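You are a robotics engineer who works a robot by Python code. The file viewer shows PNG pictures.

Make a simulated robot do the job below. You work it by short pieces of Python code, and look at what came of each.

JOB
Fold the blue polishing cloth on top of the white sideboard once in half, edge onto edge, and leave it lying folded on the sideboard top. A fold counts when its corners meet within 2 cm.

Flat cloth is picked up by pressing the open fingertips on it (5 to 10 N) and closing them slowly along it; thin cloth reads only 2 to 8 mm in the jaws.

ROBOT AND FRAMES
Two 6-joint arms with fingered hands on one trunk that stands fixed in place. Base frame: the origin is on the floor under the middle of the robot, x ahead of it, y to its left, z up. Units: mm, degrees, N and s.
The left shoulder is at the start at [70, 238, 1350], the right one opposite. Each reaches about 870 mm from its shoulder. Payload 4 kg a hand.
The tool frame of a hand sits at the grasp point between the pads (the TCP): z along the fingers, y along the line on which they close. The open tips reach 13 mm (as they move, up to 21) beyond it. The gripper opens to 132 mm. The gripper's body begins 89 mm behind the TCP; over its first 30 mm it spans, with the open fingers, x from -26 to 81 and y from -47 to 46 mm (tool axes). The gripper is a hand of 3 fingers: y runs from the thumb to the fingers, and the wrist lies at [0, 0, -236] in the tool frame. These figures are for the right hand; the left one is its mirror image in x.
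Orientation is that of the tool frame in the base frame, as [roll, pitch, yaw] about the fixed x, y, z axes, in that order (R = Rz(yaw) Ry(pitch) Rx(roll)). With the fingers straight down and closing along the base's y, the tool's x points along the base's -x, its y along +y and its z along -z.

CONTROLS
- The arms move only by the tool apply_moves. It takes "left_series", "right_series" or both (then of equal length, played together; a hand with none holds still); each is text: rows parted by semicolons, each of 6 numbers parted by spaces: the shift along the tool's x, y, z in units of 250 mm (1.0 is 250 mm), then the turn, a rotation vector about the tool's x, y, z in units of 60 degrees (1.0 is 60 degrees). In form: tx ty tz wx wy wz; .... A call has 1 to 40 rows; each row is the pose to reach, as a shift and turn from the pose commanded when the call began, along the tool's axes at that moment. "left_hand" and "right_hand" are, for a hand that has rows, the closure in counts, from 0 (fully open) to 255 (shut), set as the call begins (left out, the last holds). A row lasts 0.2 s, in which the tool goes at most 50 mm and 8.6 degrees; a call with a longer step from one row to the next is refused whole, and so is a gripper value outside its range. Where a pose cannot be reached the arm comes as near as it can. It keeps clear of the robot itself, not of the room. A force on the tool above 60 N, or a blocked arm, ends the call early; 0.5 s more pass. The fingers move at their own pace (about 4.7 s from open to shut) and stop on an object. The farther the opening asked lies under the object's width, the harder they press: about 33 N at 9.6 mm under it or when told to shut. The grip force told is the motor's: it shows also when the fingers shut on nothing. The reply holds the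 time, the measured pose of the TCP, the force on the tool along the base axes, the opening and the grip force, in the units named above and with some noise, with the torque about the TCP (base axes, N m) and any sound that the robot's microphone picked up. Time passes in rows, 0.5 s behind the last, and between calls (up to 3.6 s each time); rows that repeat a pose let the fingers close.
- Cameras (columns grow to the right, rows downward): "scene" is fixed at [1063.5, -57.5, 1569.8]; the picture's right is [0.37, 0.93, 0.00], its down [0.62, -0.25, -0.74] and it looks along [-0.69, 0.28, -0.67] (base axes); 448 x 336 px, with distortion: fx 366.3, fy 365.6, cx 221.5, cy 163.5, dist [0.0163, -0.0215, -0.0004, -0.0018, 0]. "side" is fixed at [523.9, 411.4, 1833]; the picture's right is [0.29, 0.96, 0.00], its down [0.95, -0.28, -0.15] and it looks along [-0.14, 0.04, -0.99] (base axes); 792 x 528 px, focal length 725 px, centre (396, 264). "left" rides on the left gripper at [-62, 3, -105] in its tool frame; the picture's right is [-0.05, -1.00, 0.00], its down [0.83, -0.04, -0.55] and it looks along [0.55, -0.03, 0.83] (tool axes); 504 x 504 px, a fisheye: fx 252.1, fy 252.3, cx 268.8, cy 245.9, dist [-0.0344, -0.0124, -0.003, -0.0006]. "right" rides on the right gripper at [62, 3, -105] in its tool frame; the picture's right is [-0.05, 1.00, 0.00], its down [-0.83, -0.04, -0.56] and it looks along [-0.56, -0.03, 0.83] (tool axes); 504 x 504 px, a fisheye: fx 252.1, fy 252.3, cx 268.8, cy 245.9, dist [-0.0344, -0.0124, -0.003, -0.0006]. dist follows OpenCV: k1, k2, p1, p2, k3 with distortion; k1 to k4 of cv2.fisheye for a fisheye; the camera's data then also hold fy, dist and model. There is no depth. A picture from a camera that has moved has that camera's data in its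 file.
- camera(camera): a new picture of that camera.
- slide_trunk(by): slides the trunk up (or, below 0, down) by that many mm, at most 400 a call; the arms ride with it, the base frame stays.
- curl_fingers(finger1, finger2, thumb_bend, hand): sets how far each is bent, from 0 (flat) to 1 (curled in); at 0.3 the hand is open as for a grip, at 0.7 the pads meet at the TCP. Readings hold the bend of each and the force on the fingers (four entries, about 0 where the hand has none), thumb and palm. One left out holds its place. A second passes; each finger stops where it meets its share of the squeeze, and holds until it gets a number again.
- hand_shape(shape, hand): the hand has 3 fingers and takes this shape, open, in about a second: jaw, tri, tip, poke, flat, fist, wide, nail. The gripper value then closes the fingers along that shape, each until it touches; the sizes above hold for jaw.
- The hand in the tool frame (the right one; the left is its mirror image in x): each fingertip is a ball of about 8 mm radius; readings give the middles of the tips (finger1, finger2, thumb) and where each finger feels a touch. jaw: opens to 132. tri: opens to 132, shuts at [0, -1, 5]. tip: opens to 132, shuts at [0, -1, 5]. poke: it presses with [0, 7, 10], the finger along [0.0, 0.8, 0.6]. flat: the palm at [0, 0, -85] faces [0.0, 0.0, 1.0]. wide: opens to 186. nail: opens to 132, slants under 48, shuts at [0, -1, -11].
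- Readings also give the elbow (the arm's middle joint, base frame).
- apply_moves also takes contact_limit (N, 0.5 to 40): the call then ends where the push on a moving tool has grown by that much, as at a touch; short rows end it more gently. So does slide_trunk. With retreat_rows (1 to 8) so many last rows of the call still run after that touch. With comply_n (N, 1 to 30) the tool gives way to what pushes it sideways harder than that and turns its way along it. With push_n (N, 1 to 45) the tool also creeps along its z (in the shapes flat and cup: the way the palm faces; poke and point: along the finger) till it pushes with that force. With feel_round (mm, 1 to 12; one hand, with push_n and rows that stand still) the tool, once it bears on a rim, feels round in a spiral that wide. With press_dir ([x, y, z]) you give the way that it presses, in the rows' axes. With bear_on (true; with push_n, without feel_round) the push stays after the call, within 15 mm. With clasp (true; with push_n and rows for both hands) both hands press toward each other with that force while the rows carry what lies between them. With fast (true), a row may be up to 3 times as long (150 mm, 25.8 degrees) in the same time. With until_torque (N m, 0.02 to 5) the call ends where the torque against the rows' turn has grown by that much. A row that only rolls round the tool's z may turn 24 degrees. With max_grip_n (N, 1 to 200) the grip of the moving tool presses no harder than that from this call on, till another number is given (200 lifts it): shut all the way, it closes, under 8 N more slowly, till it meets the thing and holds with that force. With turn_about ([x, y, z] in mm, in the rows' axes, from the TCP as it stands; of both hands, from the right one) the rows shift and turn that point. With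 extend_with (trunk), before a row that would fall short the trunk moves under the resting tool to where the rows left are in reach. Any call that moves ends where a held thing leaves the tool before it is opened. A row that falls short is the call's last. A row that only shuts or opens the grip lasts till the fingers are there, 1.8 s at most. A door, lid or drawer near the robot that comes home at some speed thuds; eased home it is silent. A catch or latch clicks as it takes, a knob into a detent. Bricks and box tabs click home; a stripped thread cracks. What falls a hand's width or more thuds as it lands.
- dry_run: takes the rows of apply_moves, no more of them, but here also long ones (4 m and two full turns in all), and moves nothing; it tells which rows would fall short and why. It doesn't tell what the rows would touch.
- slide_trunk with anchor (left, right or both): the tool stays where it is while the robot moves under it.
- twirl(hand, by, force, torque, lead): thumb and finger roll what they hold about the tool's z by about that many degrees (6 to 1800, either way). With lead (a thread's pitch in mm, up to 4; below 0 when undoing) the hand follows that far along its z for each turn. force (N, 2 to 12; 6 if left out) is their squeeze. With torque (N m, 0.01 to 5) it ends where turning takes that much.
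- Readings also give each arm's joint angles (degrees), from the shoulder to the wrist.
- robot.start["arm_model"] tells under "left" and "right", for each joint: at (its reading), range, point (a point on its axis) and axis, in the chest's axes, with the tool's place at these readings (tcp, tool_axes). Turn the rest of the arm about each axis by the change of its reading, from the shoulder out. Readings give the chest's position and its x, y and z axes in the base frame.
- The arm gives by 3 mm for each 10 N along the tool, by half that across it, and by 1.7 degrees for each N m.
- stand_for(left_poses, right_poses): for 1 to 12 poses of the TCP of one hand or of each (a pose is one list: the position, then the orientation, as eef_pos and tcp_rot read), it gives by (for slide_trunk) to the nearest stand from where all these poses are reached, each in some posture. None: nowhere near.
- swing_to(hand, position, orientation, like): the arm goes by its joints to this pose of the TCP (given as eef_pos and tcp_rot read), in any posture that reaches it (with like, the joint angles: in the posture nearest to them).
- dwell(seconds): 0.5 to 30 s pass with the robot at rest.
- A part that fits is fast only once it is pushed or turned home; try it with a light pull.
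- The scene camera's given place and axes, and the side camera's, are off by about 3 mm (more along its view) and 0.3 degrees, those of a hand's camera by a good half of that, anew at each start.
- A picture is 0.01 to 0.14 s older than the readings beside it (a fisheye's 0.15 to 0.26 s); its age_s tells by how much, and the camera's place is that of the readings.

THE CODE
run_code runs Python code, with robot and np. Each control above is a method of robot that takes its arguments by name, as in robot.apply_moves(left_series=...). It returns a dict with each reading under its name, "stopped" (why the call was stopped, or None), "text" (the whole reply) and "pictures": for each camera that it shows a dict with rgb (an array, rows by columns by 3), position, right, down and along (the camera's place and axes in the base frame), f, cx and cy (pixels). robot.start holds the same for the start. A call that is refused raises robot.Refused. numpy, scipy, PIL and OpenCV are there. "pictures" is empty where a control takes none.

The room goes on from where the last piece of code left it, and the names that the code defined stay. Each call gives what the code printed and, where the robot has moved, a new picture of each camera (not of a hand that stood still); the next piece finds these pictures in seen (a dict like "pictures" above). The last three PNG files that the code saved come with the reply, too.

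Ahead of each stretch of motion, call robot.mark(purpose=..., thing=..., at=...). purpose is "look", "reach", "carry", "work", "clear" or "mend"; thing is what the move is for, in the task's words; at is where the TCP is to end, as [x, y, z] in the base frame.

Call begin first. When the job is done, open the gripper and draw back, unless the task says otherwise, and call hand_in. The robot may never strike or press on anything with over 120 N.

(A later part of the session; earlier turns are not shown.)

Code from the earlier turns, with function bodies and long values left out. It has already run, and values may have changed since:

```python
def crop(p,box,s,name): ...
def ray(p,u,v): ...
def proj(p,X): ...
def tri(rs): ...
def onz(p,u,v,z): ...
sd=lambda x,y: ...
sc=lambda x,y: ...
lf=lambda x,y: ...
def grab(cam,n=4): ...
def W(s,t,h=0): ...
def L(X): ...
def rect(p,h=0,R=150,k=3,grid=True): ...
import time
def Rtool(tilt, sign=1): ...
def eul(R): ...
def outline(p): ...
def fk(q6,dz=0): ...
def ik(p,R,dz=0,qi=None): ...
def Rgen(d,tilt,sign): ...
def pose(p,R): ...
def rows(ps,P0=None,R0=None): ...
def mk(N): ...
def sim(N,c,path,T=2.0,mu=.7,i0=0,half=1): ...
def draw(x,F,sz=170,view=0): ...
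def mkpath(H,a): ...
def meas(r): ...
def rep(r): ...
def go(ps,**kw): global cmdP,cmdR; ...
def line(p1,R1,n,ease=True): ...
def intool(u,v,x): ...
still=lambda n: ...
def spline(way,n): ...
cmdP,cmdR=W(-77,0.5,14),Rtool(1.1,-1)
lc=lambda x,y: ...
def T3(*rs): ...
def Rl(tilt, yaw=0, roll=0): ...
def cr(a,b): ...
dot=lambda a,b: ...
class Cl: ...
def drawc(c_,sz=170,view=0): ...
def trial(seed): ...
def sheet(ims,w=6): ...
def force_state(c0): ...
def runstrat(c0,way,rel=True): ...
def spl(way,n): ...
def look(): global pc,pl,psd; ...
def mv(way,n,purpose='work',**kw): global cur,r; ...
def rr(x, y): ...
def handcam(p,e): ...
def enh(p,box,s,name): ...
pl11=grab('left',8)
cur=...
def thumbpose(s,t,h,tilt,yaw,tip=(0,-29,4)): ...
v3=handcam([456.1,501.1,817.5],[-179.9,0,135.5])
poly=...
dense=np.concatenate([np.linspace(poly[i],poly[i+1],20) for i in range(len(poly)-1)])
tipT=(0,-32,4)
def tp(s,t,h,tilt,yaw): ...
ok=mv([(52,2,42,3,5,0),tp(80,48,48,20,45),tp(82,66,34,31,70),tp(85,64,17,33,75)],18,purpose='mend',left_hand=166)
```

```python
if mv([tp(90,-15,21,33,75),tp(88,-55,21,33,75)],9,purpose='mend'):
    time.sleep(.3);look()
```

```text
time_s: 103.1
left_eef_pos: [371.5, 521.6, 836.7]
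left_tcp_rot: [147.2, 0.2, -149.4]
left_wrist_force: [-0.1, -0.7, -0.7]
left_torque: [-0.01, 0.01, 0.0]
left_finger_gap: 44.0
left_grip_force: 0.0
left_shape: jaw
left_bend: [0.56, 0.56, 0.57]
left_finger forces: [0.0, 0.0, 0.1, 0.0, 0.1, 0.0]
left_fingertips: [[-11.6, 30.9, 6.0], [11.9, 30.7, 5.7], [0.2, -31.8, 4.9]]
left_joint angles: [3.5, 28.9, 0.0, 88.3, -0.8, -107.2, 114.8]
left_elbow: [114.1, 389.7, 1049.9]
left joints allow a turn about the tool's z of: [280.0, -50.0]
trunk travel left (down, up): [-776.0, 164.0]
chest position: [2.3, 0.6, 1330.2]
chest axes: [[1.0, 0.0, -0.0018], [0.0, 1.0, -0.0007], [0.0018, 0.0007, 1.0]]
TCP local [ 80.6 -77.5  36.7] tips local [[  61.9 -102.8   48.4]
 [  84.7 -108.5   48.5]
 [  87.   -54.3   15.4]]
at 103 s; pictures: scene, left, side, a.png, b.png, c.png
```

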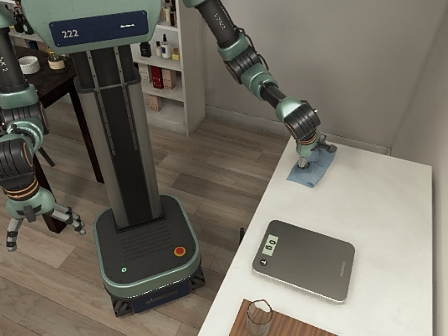

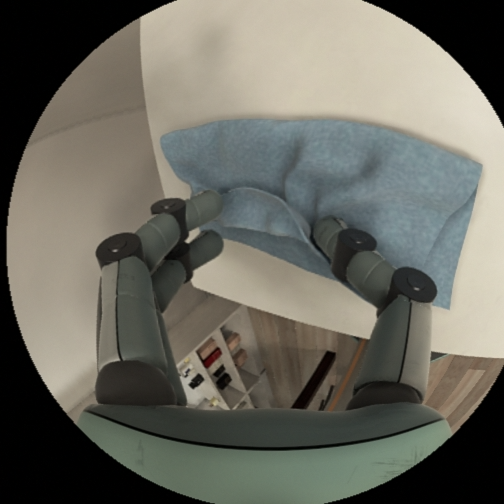

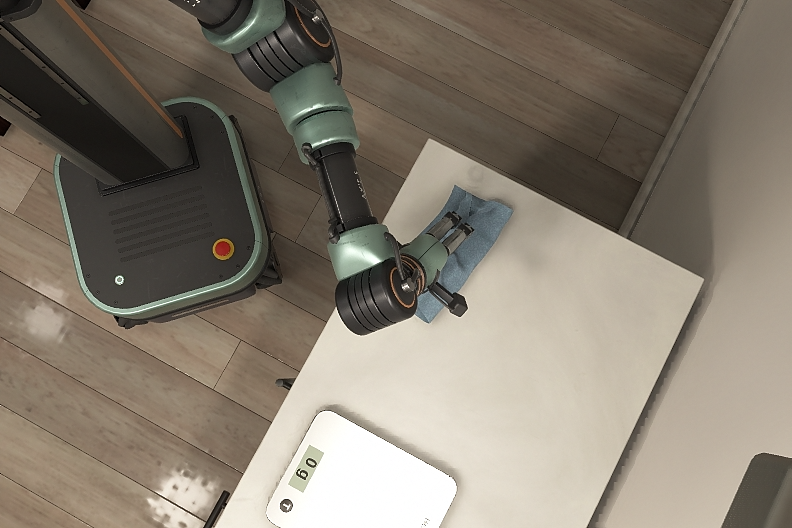

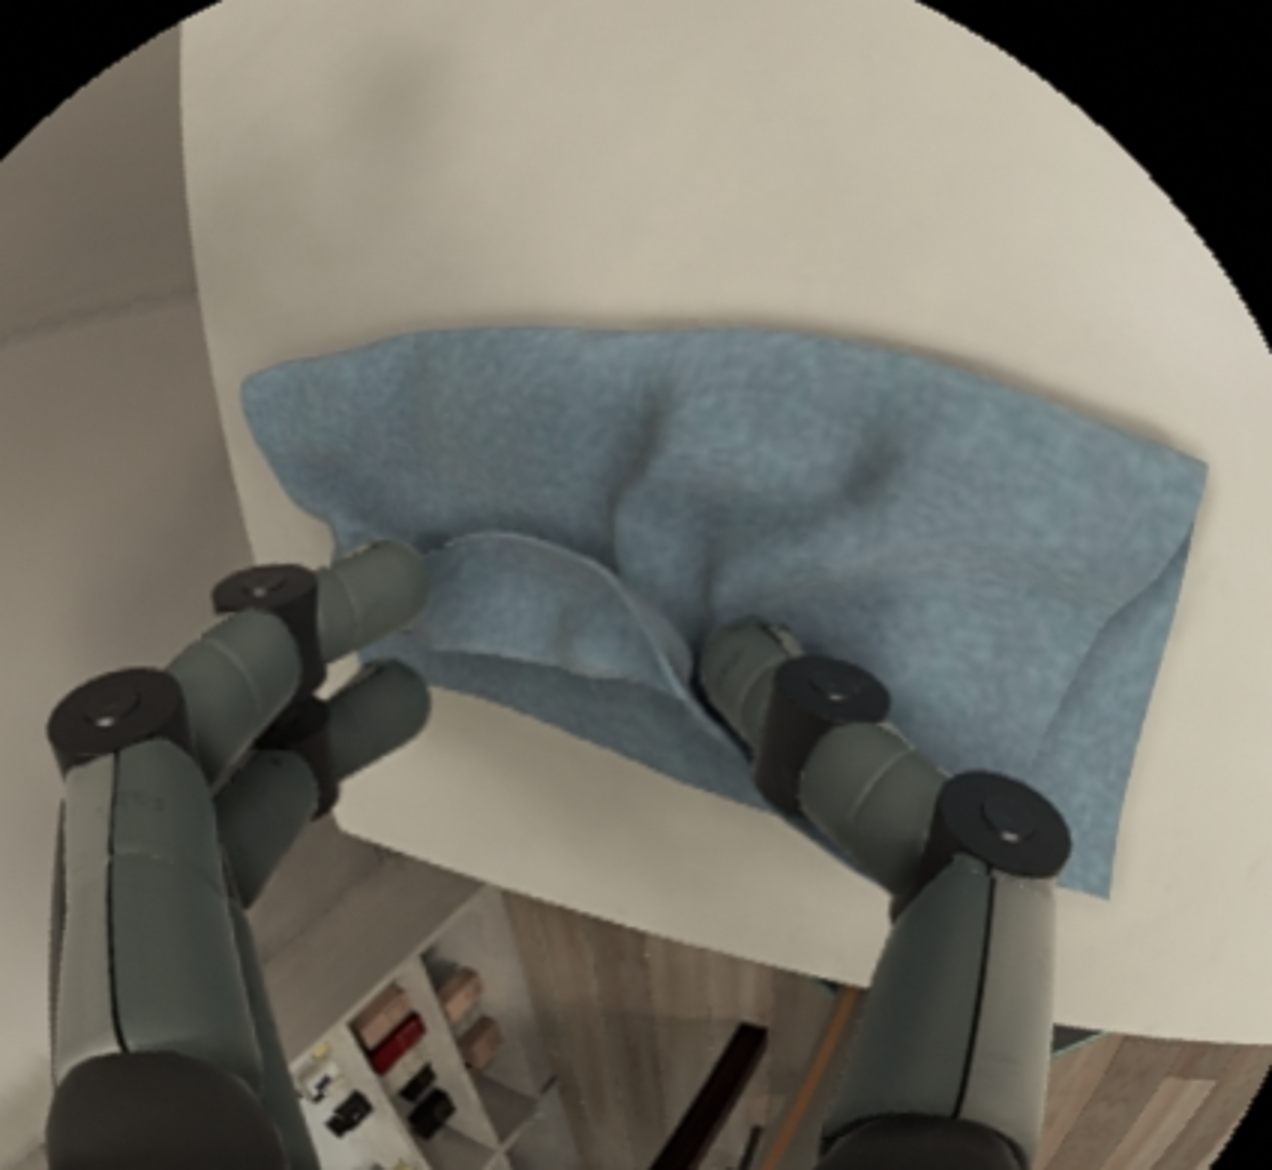

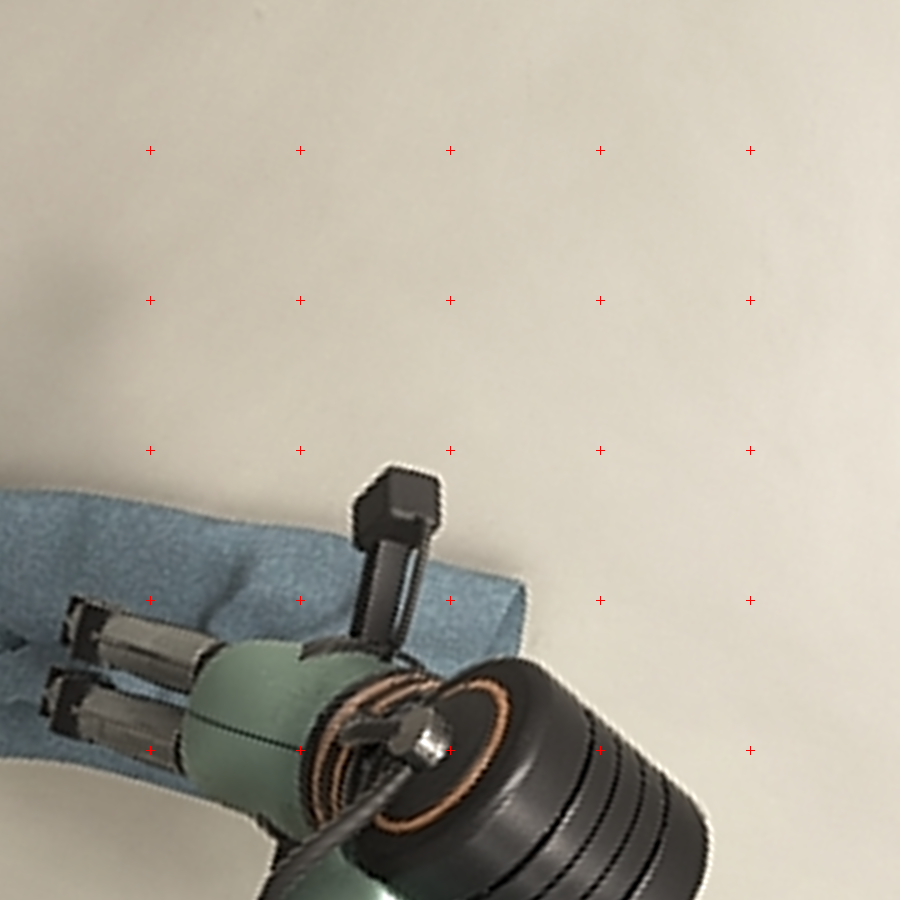

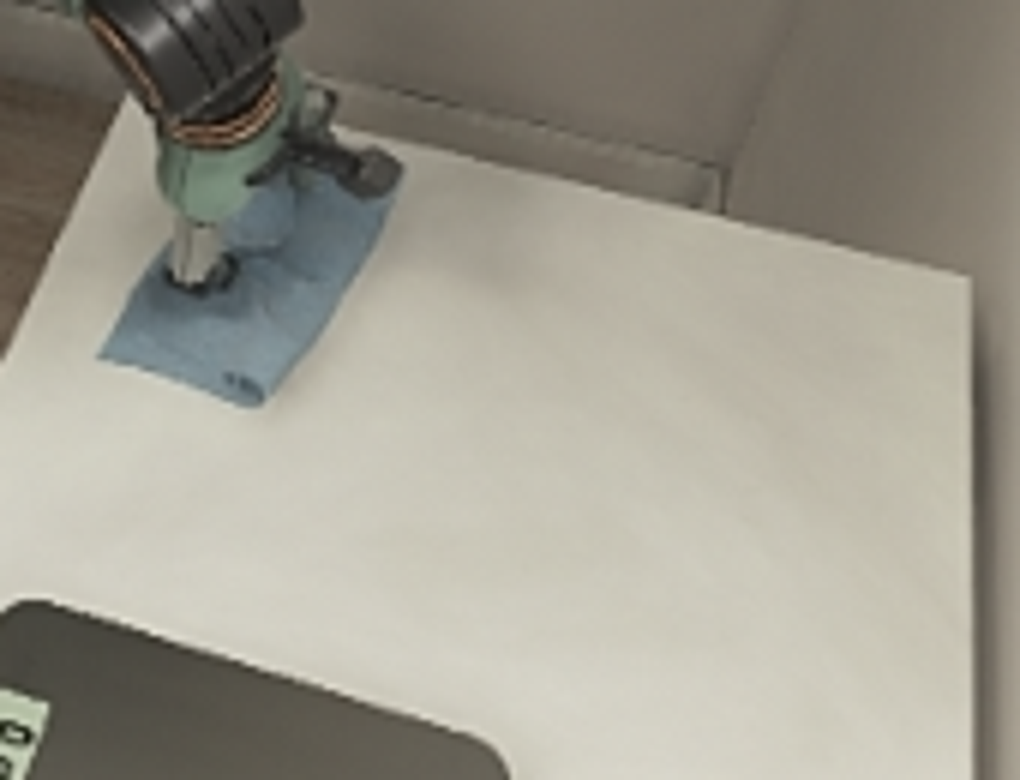

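```python
pl12=pl
dn=[float(x) for x in cmdR.T@np.array([0,0,-1.])]
ps=spl([cur,tp(88,-54,16,33,75)],3)+spl([tp(88,-54,16,33,75),tp(48,18,16,33,75)],13)
d=robot.dry_run(left_series=rows(ps))['text'];print(d)
if d.startswith('every row'):
    robot.mark(purpose='mend',thing='blue polishing cloth',at=[float(x) for x in ps[-1][0]])
    r=go(ps,push_n=2.5,press_dir=dn);cur=tp(48,18,16,33,75)
    time.sleep(.3);look()
```

```text
every row is in reach
left fingertips at the last pose, as now bent (base frame): [[445.0, 531.0, 843.0], [425.0, 519.0, 843.0], [462.0, 479.0, 810.0]]
time_s: 106.8
left_eef_pos: [450.4, 499.7, 833.8]
left_tcp_rot: [147.2, 0.2, -149.4]
left_wrist_force: [-0.6, -0.4, 2.3]
left_torque: [-0.03, -0.01, -0.04]
left_finger_gap: 46.5
left_grip_force: 0.1
left_shape: jaw
left_bend: [0.56, 0.56, 0.55]
left_finger forces: [0.0, 0.0, 0.0, 0.0, 0.1, 0.0]
left_fingertips: [[-11.6, 30.9, 6.0], [11.9, 30.7, 5.7], [0.1, -32.7, 4.2]]
left_joint angles: [19.8, 19.5, 0.0, 70.2, -12.4, -103.5, 110.2]
left_elbow: [202.1, 343.5, 1051.4]
left joints allow a turn about the tool's z of: [280.0, -60.0]
trunk travel left (down, up): [-776.0, 164.0]
chest position: [3.5, 0.6, 1330.1]
chest axes: [[1.0, 0.0, -0.0018], [0.0, 1.0, -0.0003], [0.0018, 0.0003, 1.0]]
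TCP local [41.1 -5.8 33.8] tips local [[ 22.4 -31.1  45.5]
 [ 45.2 -36.8  45.6]
 [ 47.7  18.5  12.6]]
at 107 s; pictures: scene, left, side, a.png, b.png, c.png
```

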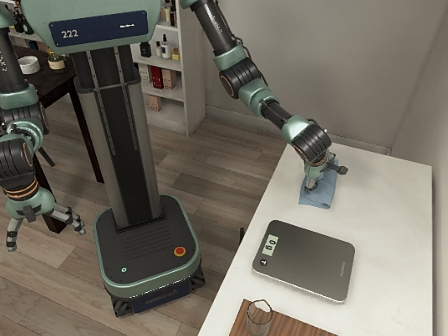

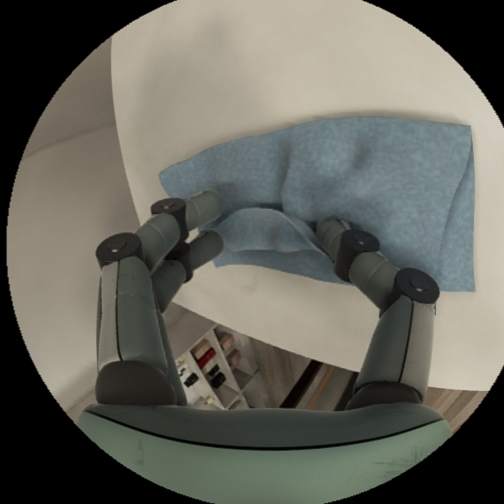

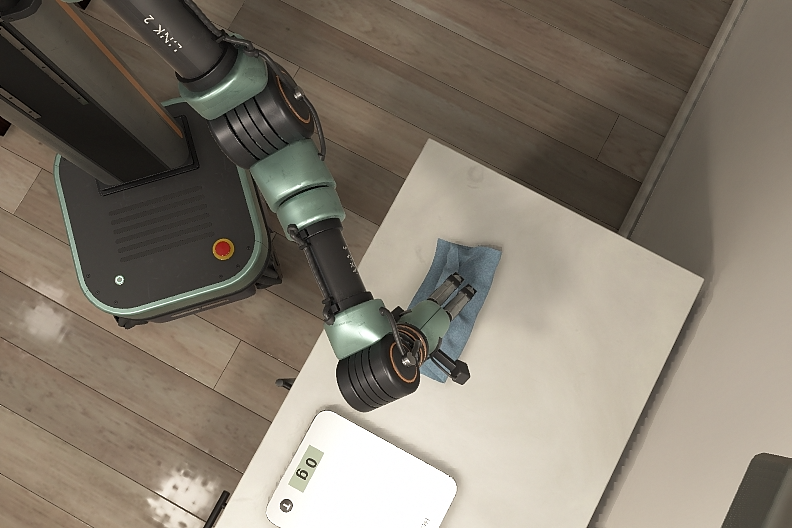

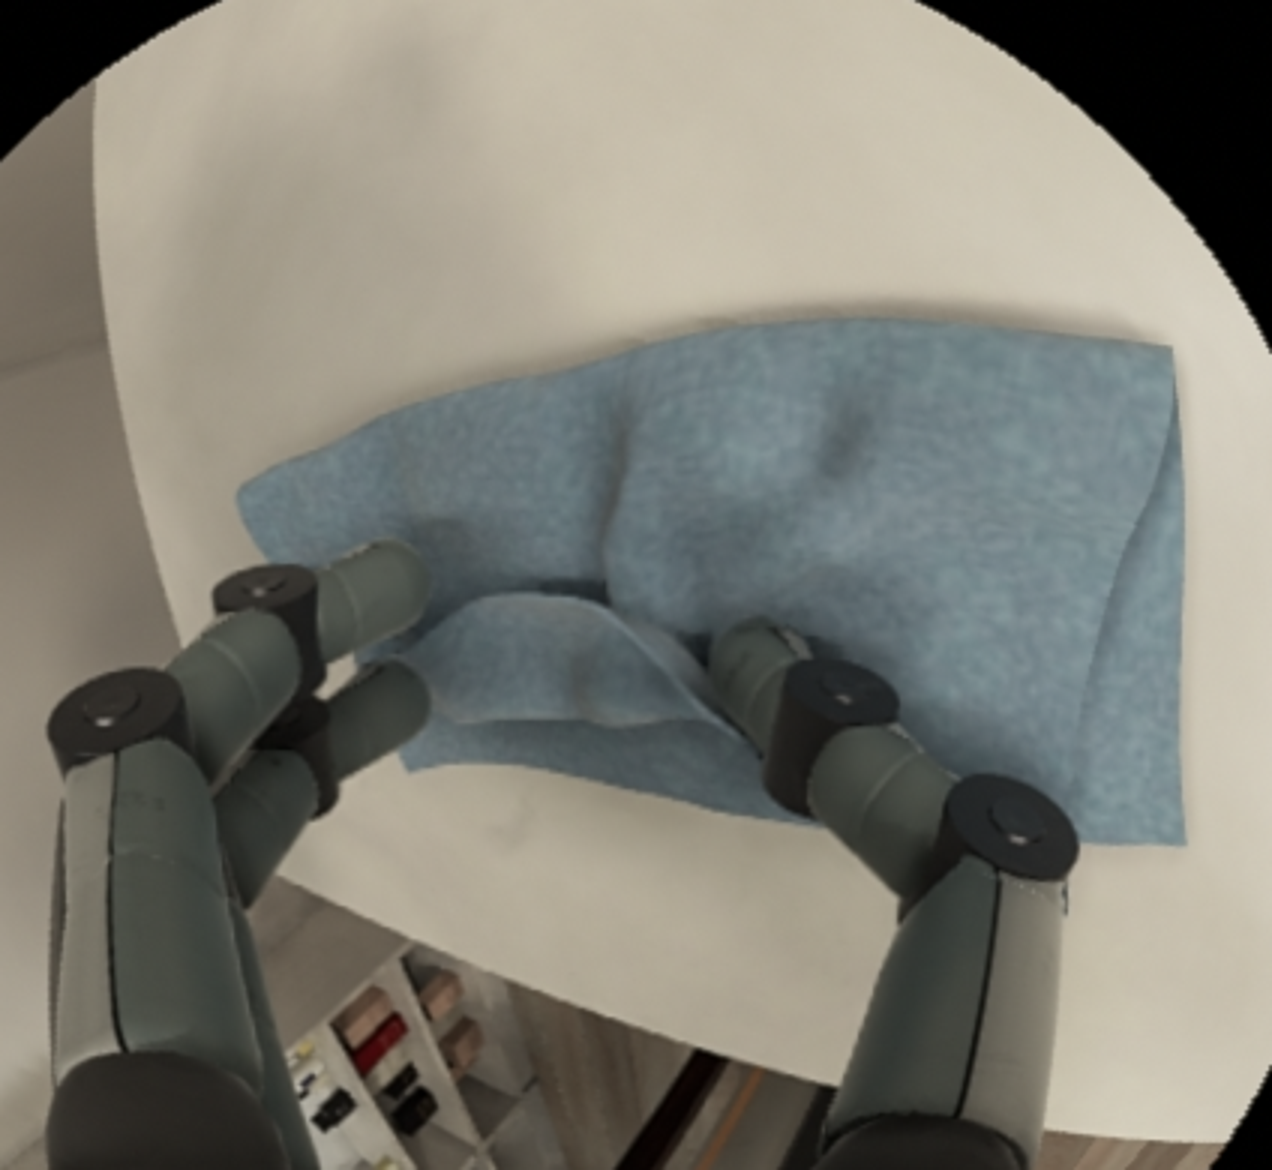

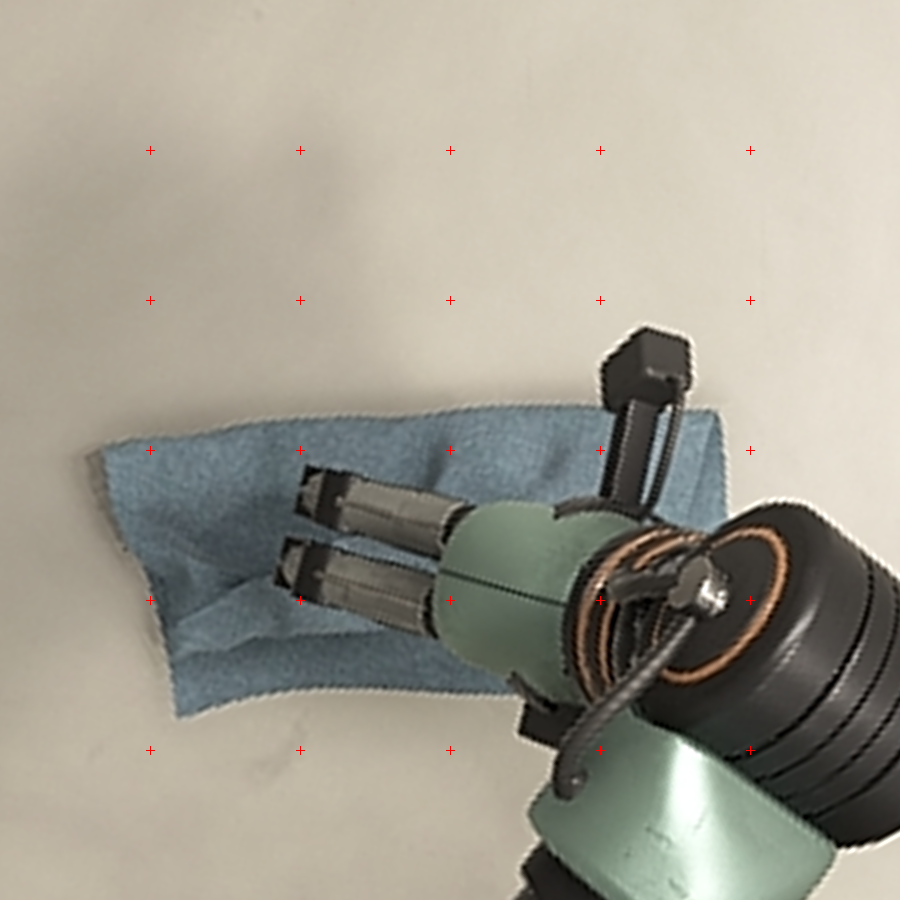

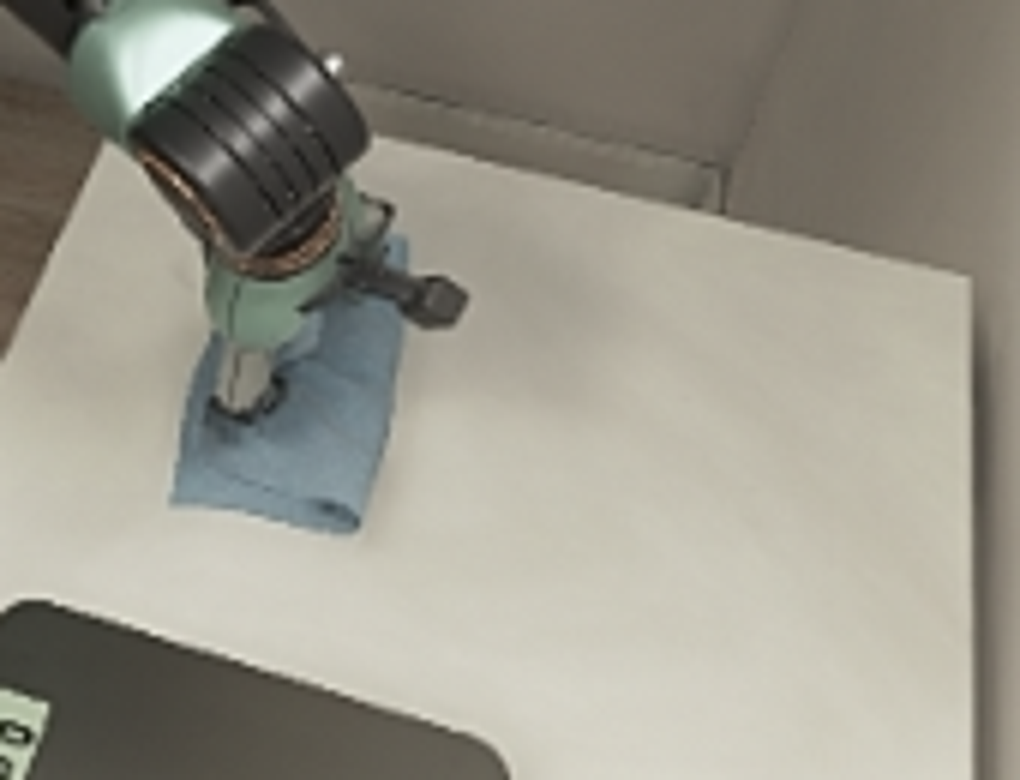

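```python
pl13=pl
cur=tp(48,18,18,33,75);cmdP=W(*cur[:3])
if mv([tp(42,20,46,28,72),(58,-18,74,12,30,0),(72,-25,74,8,0,0)],15,purpose='mend'):
    time.sleep(.8);look();pl14=pl;enh(grab('left',6),(130,10,340,290),5,'a.png')
```

```text
Traceback (most recent call last):
  File "code47", line 4, in <module>
    if mv([tp(42,20,46,28,72),(58,-18,74,12,30,0),(72,-25,74,8,0,0)],15,purpose='mend'):
       ~~^^^^^^^^^^^^^^^^^^^^^^^^^^^^^^^^^^^^^^^^^^^^^^^^^^^^^^^^^^^^^^^^^^^^^^^^^^^^^^
  File "code18", line 18, in mv
    r=go(ps,**kw);cur=way[-1];return True
  File "code9", line 10, in go
    r=robot.apply_moves(left_series=rows(ps),**kw)
Refused: row 8 steps farther than a row can; nothing moved
at 107 s; pictures: scene, side
```

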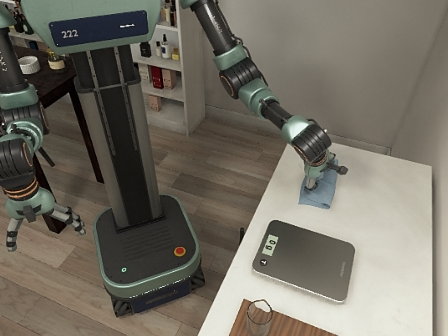

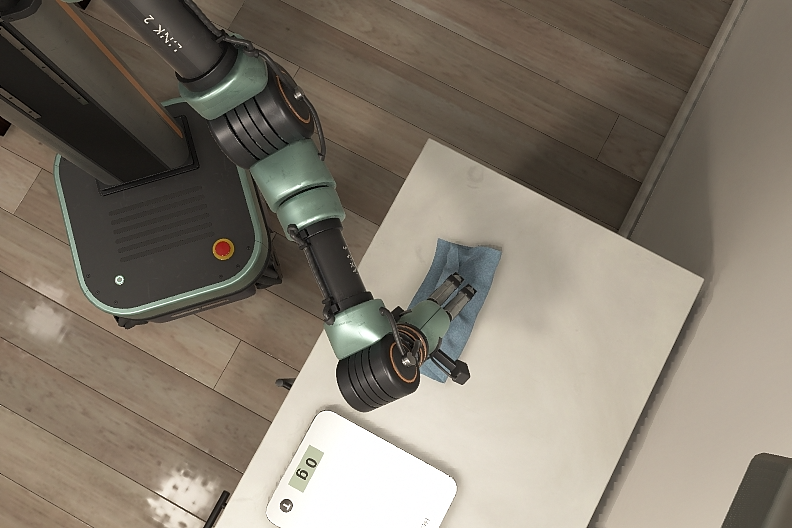

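```python
if mv([tp(42,20,46,28,72),(58,-18,74,12,30,0),(72,-25,74,8,0,0)],18,purpose='mend'):
    time.sleep(.8);look();pl14=pl;enh(grab('left',6),(130,10,340,290),5,'a.png')
```

```text
time_s: 111.0
left_eef_pos: [415.6, 492.1, 867.6]
left_tcp_rot: [171.9, 0.2, 135.3]
left_wrist_force: [0.1, 0.3, -0.6]
left_torque: [-0.03, 0.0, -0.01]
left_finger_gap: 45.2
left_grip_force: 0.1
left_shape: jaw
left_bend: [0.56, 0.56, 0.56]
left_finger forces: [0.0, 0.0, 0.1, 0.1, 0.0, 0.0]
left_fingertips: [[-11.6, 30.9, 6.0], [11.9, 30.7, 5.7], [0.2, -32.4, 3.9]]
left_joint angles: [-7.1, 51.1, 0.0, 100.0, 44.1, -84.1, 53.5]
left_elbow: [75.6, 485.8, 1125.8]
left joints allow a turn about the tool's z of: [220.0, -110.0]
trunk travel left (down, up): [-776.0, 164.0]
chest position: [2.8, 2.3, 1329.1]
chest axes: [[1.0, 0.0, -0.0018], [0.0, 1.0, -0.0009], [0.0018, 0.0009, 1.0]]
TCP local [ 70.9 -25.4  67.6] tips local [[ 39.5 -13.6  66.1]
 [ 39.6 -37.1  66.2]
 [102.4 -25.7  59.2]]
at 111 s; pictures: scene, left, side, b.png, c.png, a.png
```

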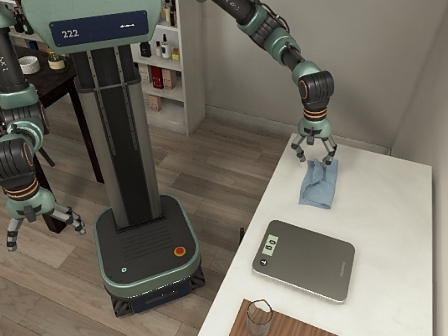

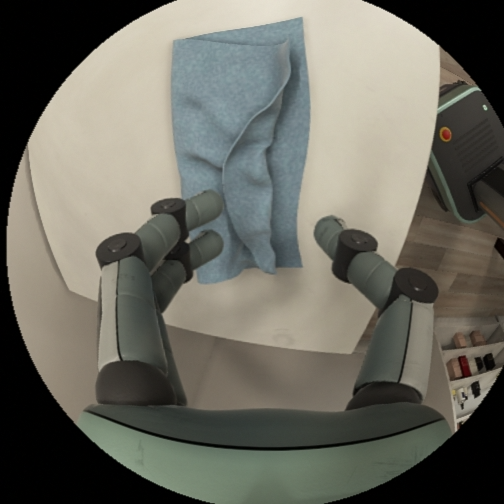

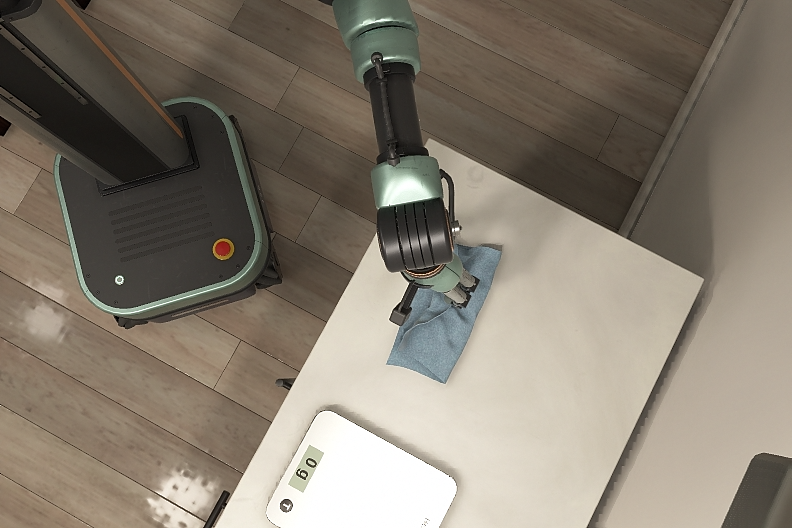

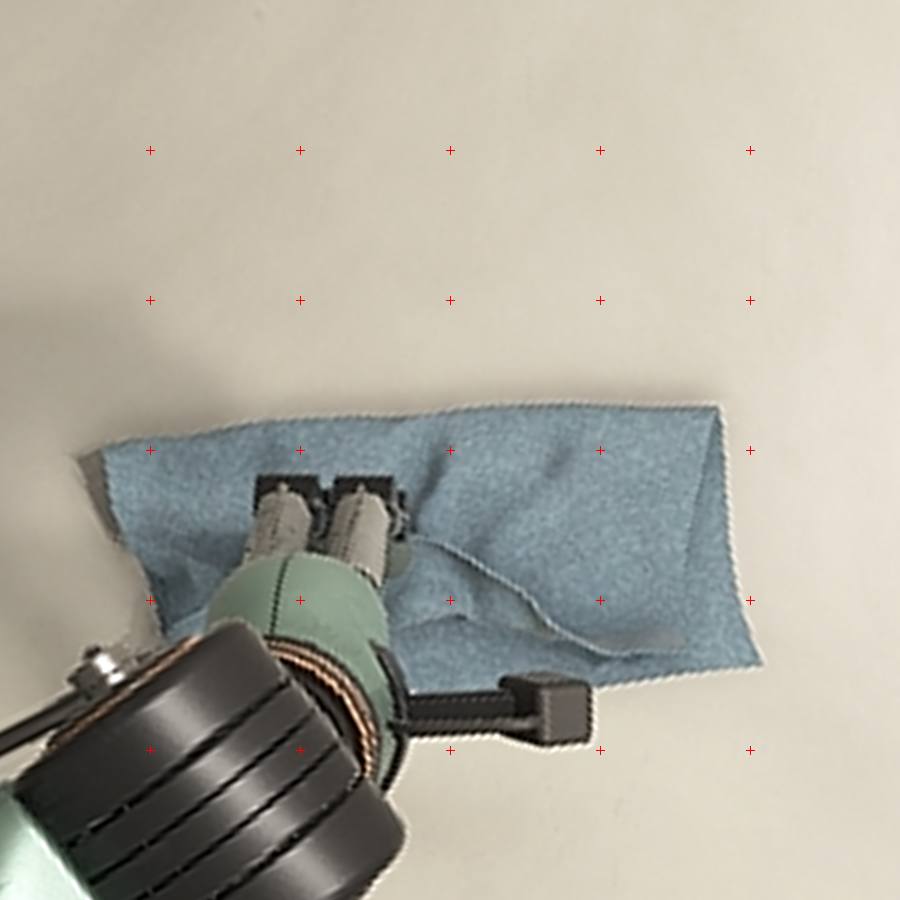

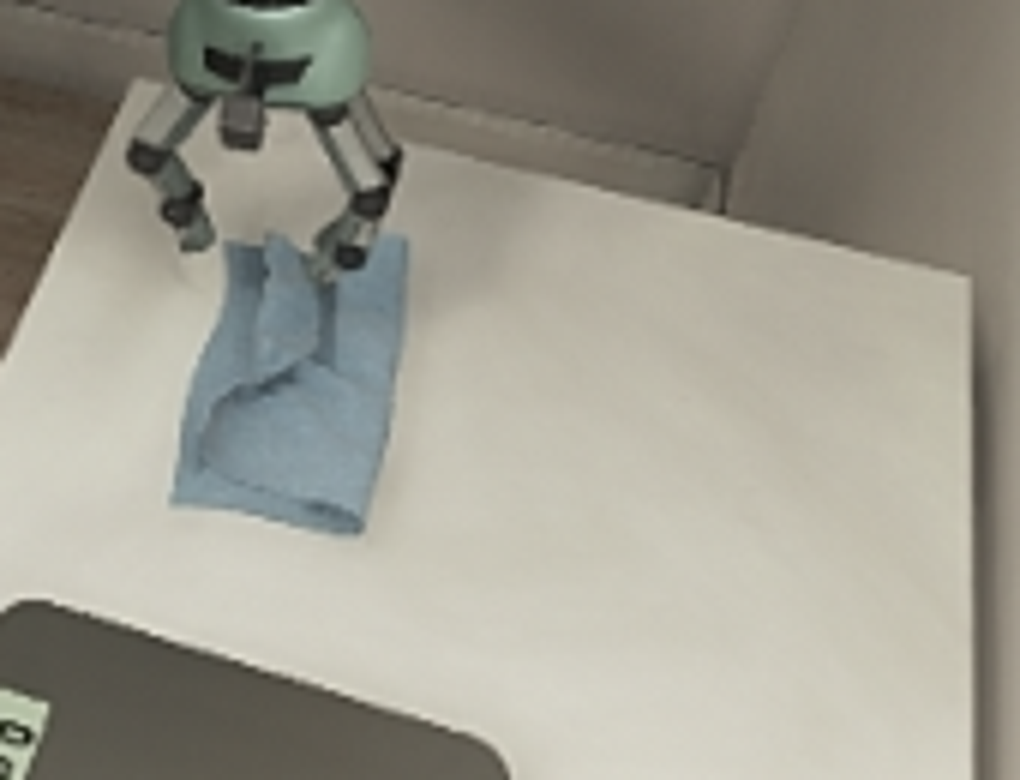

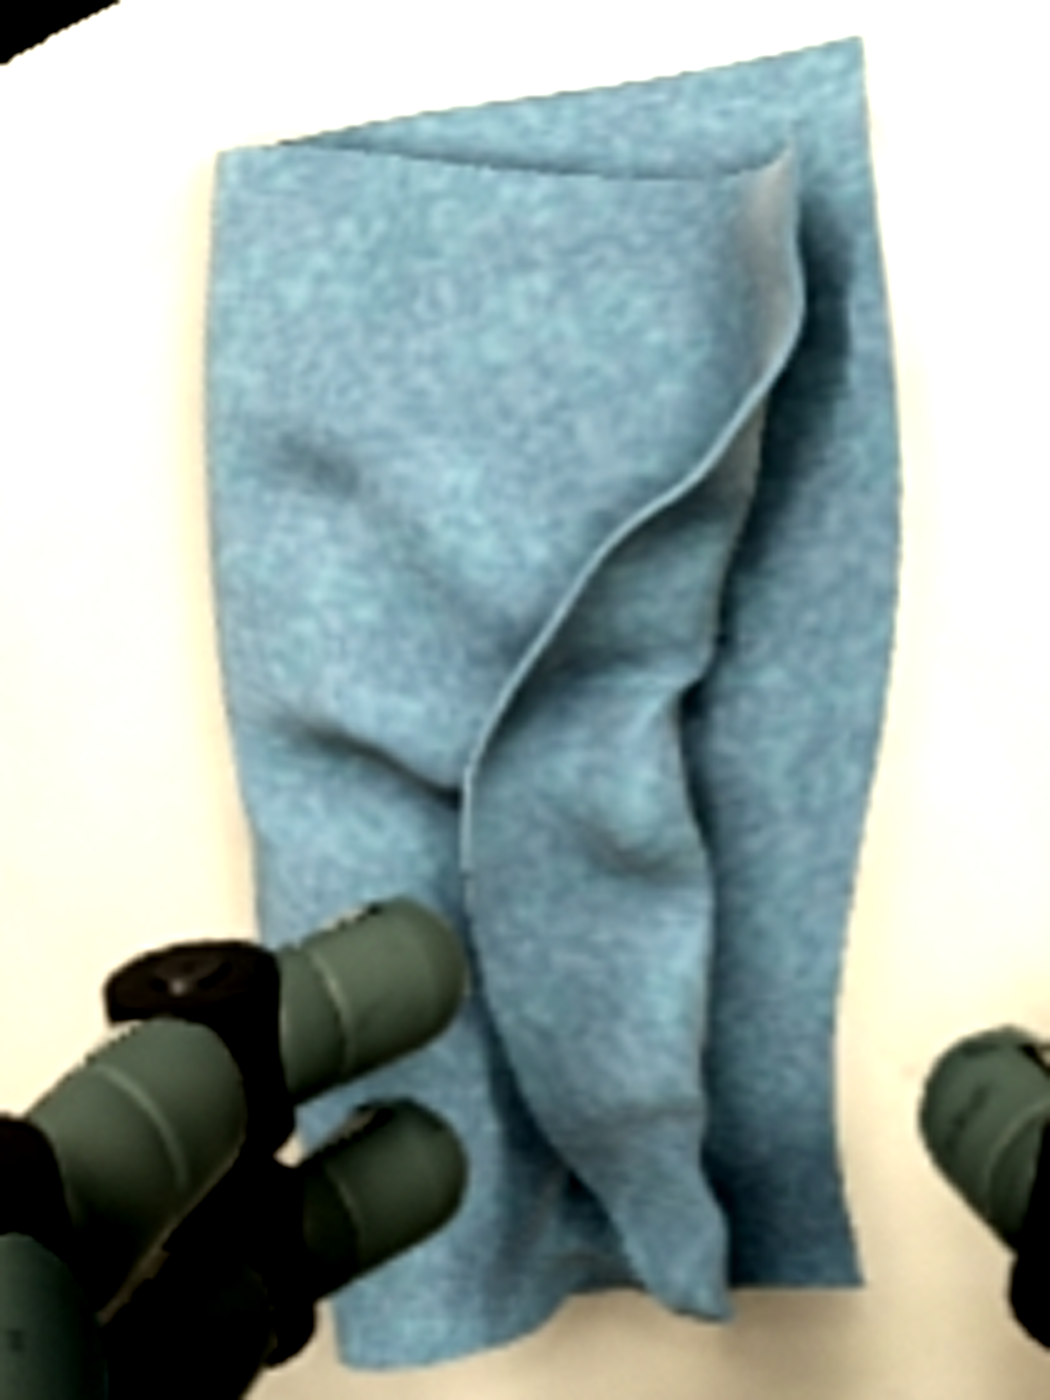

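```python
e14=lambda x,y:(130+x/5-.5,10+y/5-.5)
def dens(poly,n=20):
    poly=np.array(poly,float);return np.concatenate([np.linspace(poly[i],poly[i+1],n) for i in range(len(poly)-1)])
d13=dens([(395,660),(430,628),(470,602),(520,595),(570,597),(605,608),(640,640),(690,700),(750,750)])
dsc=dens([(285,245),(305,280),(318,315),(320,345),(300,360),(270,380),(240,390),(210,410),(200,450)])
for px in [(790,145),(800,300),(700,470),(600,555),(520,680),(470,790),(468,900),(490,1020),(545,1140),(600,1205),(650,1300)]:
    b1=min((T3(ray(pl14,*e14(*px)),ray(pl13,*lc(*d))) for d in d13),key=lambda a:a[1][0])
    b2=min((T3(ray(pl14,*e14(*px)),ray(pc,*sc(*d))) for d in dsc),key=lambda a:a[1][0])
    print(px,b1,b2)
print('ridge',[L(onz(pl14,*e14(*p),810)) for p in ((715,900),(705,1100),(730,1300))])
print('A',L(onz(pl14,*e14(864,1286),800.5)),T3(ray(pl14,*e14(864,1286)),ray(pl13,*lc(410,773))),'D',L(onz(pl14,*e14(862,36),800.5)),T3(ray(pl14,*e14(862,36)),ray(pl13,*lc(1187,845))))
print('edge',[L(onz(pl14,*e14(*p),800.5)) for p in ((850,900),(833,1100))])
enh(grab('scene',10),(292,152,345,213),16,'b.png')
```

```text
(790, 145) (array([56.8, 50.2, 55.2]), [24.1, 24.1]) (array([69.5, 78.8, 16.4]), [0.4, 0.4])
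(800, 300) (array([62.2, 40.1, 35.7]), [18.2, 18.2]) (array([70.7, 59.5, -1.7]), [0.1, 0.1])
(700, 470) (array([59.5, 28.3, 25.3]), [6.8, 6.8]) (array([61.4, 34.1, 16.4]), [0.1, 0.1])
(600, 555) (array([52.9, 23.9, 30.8]), [0.1, 0.1]) (array([50.1, 22.8, 17.4]), [0.1, 0.1])
(520, 680) (array([42.7,  8. , 26.3]), [0.1, 0.1]) (array([40.2,  6.1, 17.1]), [0.1, 0.1])
(470, 790) (array([34.6, -8. , 21.1]), [0.1, 0.1]) (array([33. , -9.4, 15.8]), [0.1, 0.1])
(468, 900) (array([ 34. , -23.3,  20.9]), [0.0, 0.0]) (array([53.5,  0.5, 80.5]), [0.0, 0.0])
(490, 1020) (array([ 37.8, -38.9,  25. ]), [0.1, 0.1]) (array([ 44.5, -28.6,  43.3]), [1.1, 1.1])
(545, 1140) (array([ 46.3, -54.6,  27.1]), [0.7, 0.7]) (array([ 45.7, -58.7,  19.5]), [2.1, 2.1])
(600, 1205) (array([ 52.4, -71.4,  15. ]), [2.2, 2.2]) (array([ 47.7, -88.2,  -6.6]), [1.1, 1.1])
(650, 1300) (array([ 60.2, -95.9,  -0. ]), [6.4, 6.4]) (array([  49.1, -153.2,  -62.7]), [1.8, 1.8])
ridge [array([ 65.5, -24.6,  10. ]), array([ 65.8, -56.2,  10. ]), array([ 71.9, -93. ,  10. ])]
A [ 93.8 -94.1   0.5] (array([ 94. , -90.3,   4.1]), [1.0, 1.0]) D [ 77.1 103.    0.5] (array([ 77.3, 103. ,   3.2]), [0.9, 0.9])
edge [array([ 83.8, -26.1,   0.5]), array([ 84.6, -59. ,   0.5])]
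at 111 s; pictures: b.png
```

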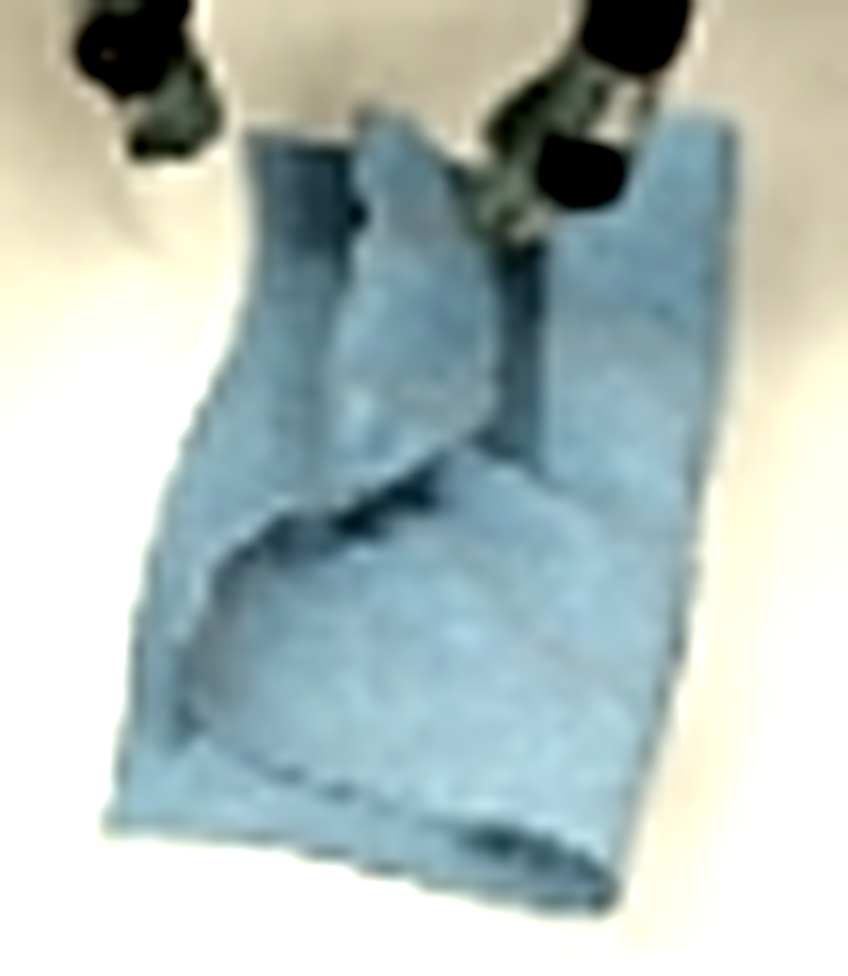

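```python
off=np.array([1.1,0.4,6.4])
def fp(s,t,h,tilt,yaw,y=30.8): return thumbpose(*(np.array([s,t,h])+off),tilt,yaw,(0,y,5.9))
def tc(s,t,h,tilt,yaw=0,roll=0): return tuple(np.array([s,t,h])+off)+(tilt,yaw,roll)
if mv([fp(27,-41,36,-7,8),fp(27,-42,16,-8,8),fp(33,-42,13.8,-8,8),fp(45,-42,14,-8,8)],14,purpose='mend'):
    time.sleep(.4);look()
```

```text
time_s: 114.1
left_eef_pos: [403.0, 498.1, 824.0]
left_tcp_rot: [-172.2, -0.1, 143.6]
left_wrist_force: [-0.9, 0.6, 0.0]
left_torque: [0.02, -0.01, -0.01]
left_finger_gap: 45.2
left_grip_force: 0.0
left_shape: jaw
left_bend: [0.56, 0.56, 0.56]
left_finger forces: [0.0, 0.0, 0.1, 0.0, 0.1, 0.1]
left_fingertips: [[-11.6, 30.9, 6.0], [11.9, 30.7, 5.7], [0.2, -32.4, 3.9]]
left_joint angles: [3.3, 44.5, 0.0, 79.6, 50.1, -91.2, 46.1]
left_elbow: [113.6, 462.4, 1101.2]
left joints allow a turn about the tool's z of: [210.0, -120.0]
trunk travel left (down, up): [-776.0, 164.0]
chest position: [3.0, 2.4, 1329.1]
chest axes: [[1.0, 0.0, -0.0019], [0.0, 1.0, -0.0009], [0.0019, 0.0009, 1.0]]
TCP local [ 75.4 -38.6  24. ] tips local [[ 44.3 -31.3  13.8]
 [ 47.7 -54.5  14.2]
 [107.7 -34.3  24.5]]
at 114 s; pictures: scene, left, side, a.png, b.png, c.png
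```

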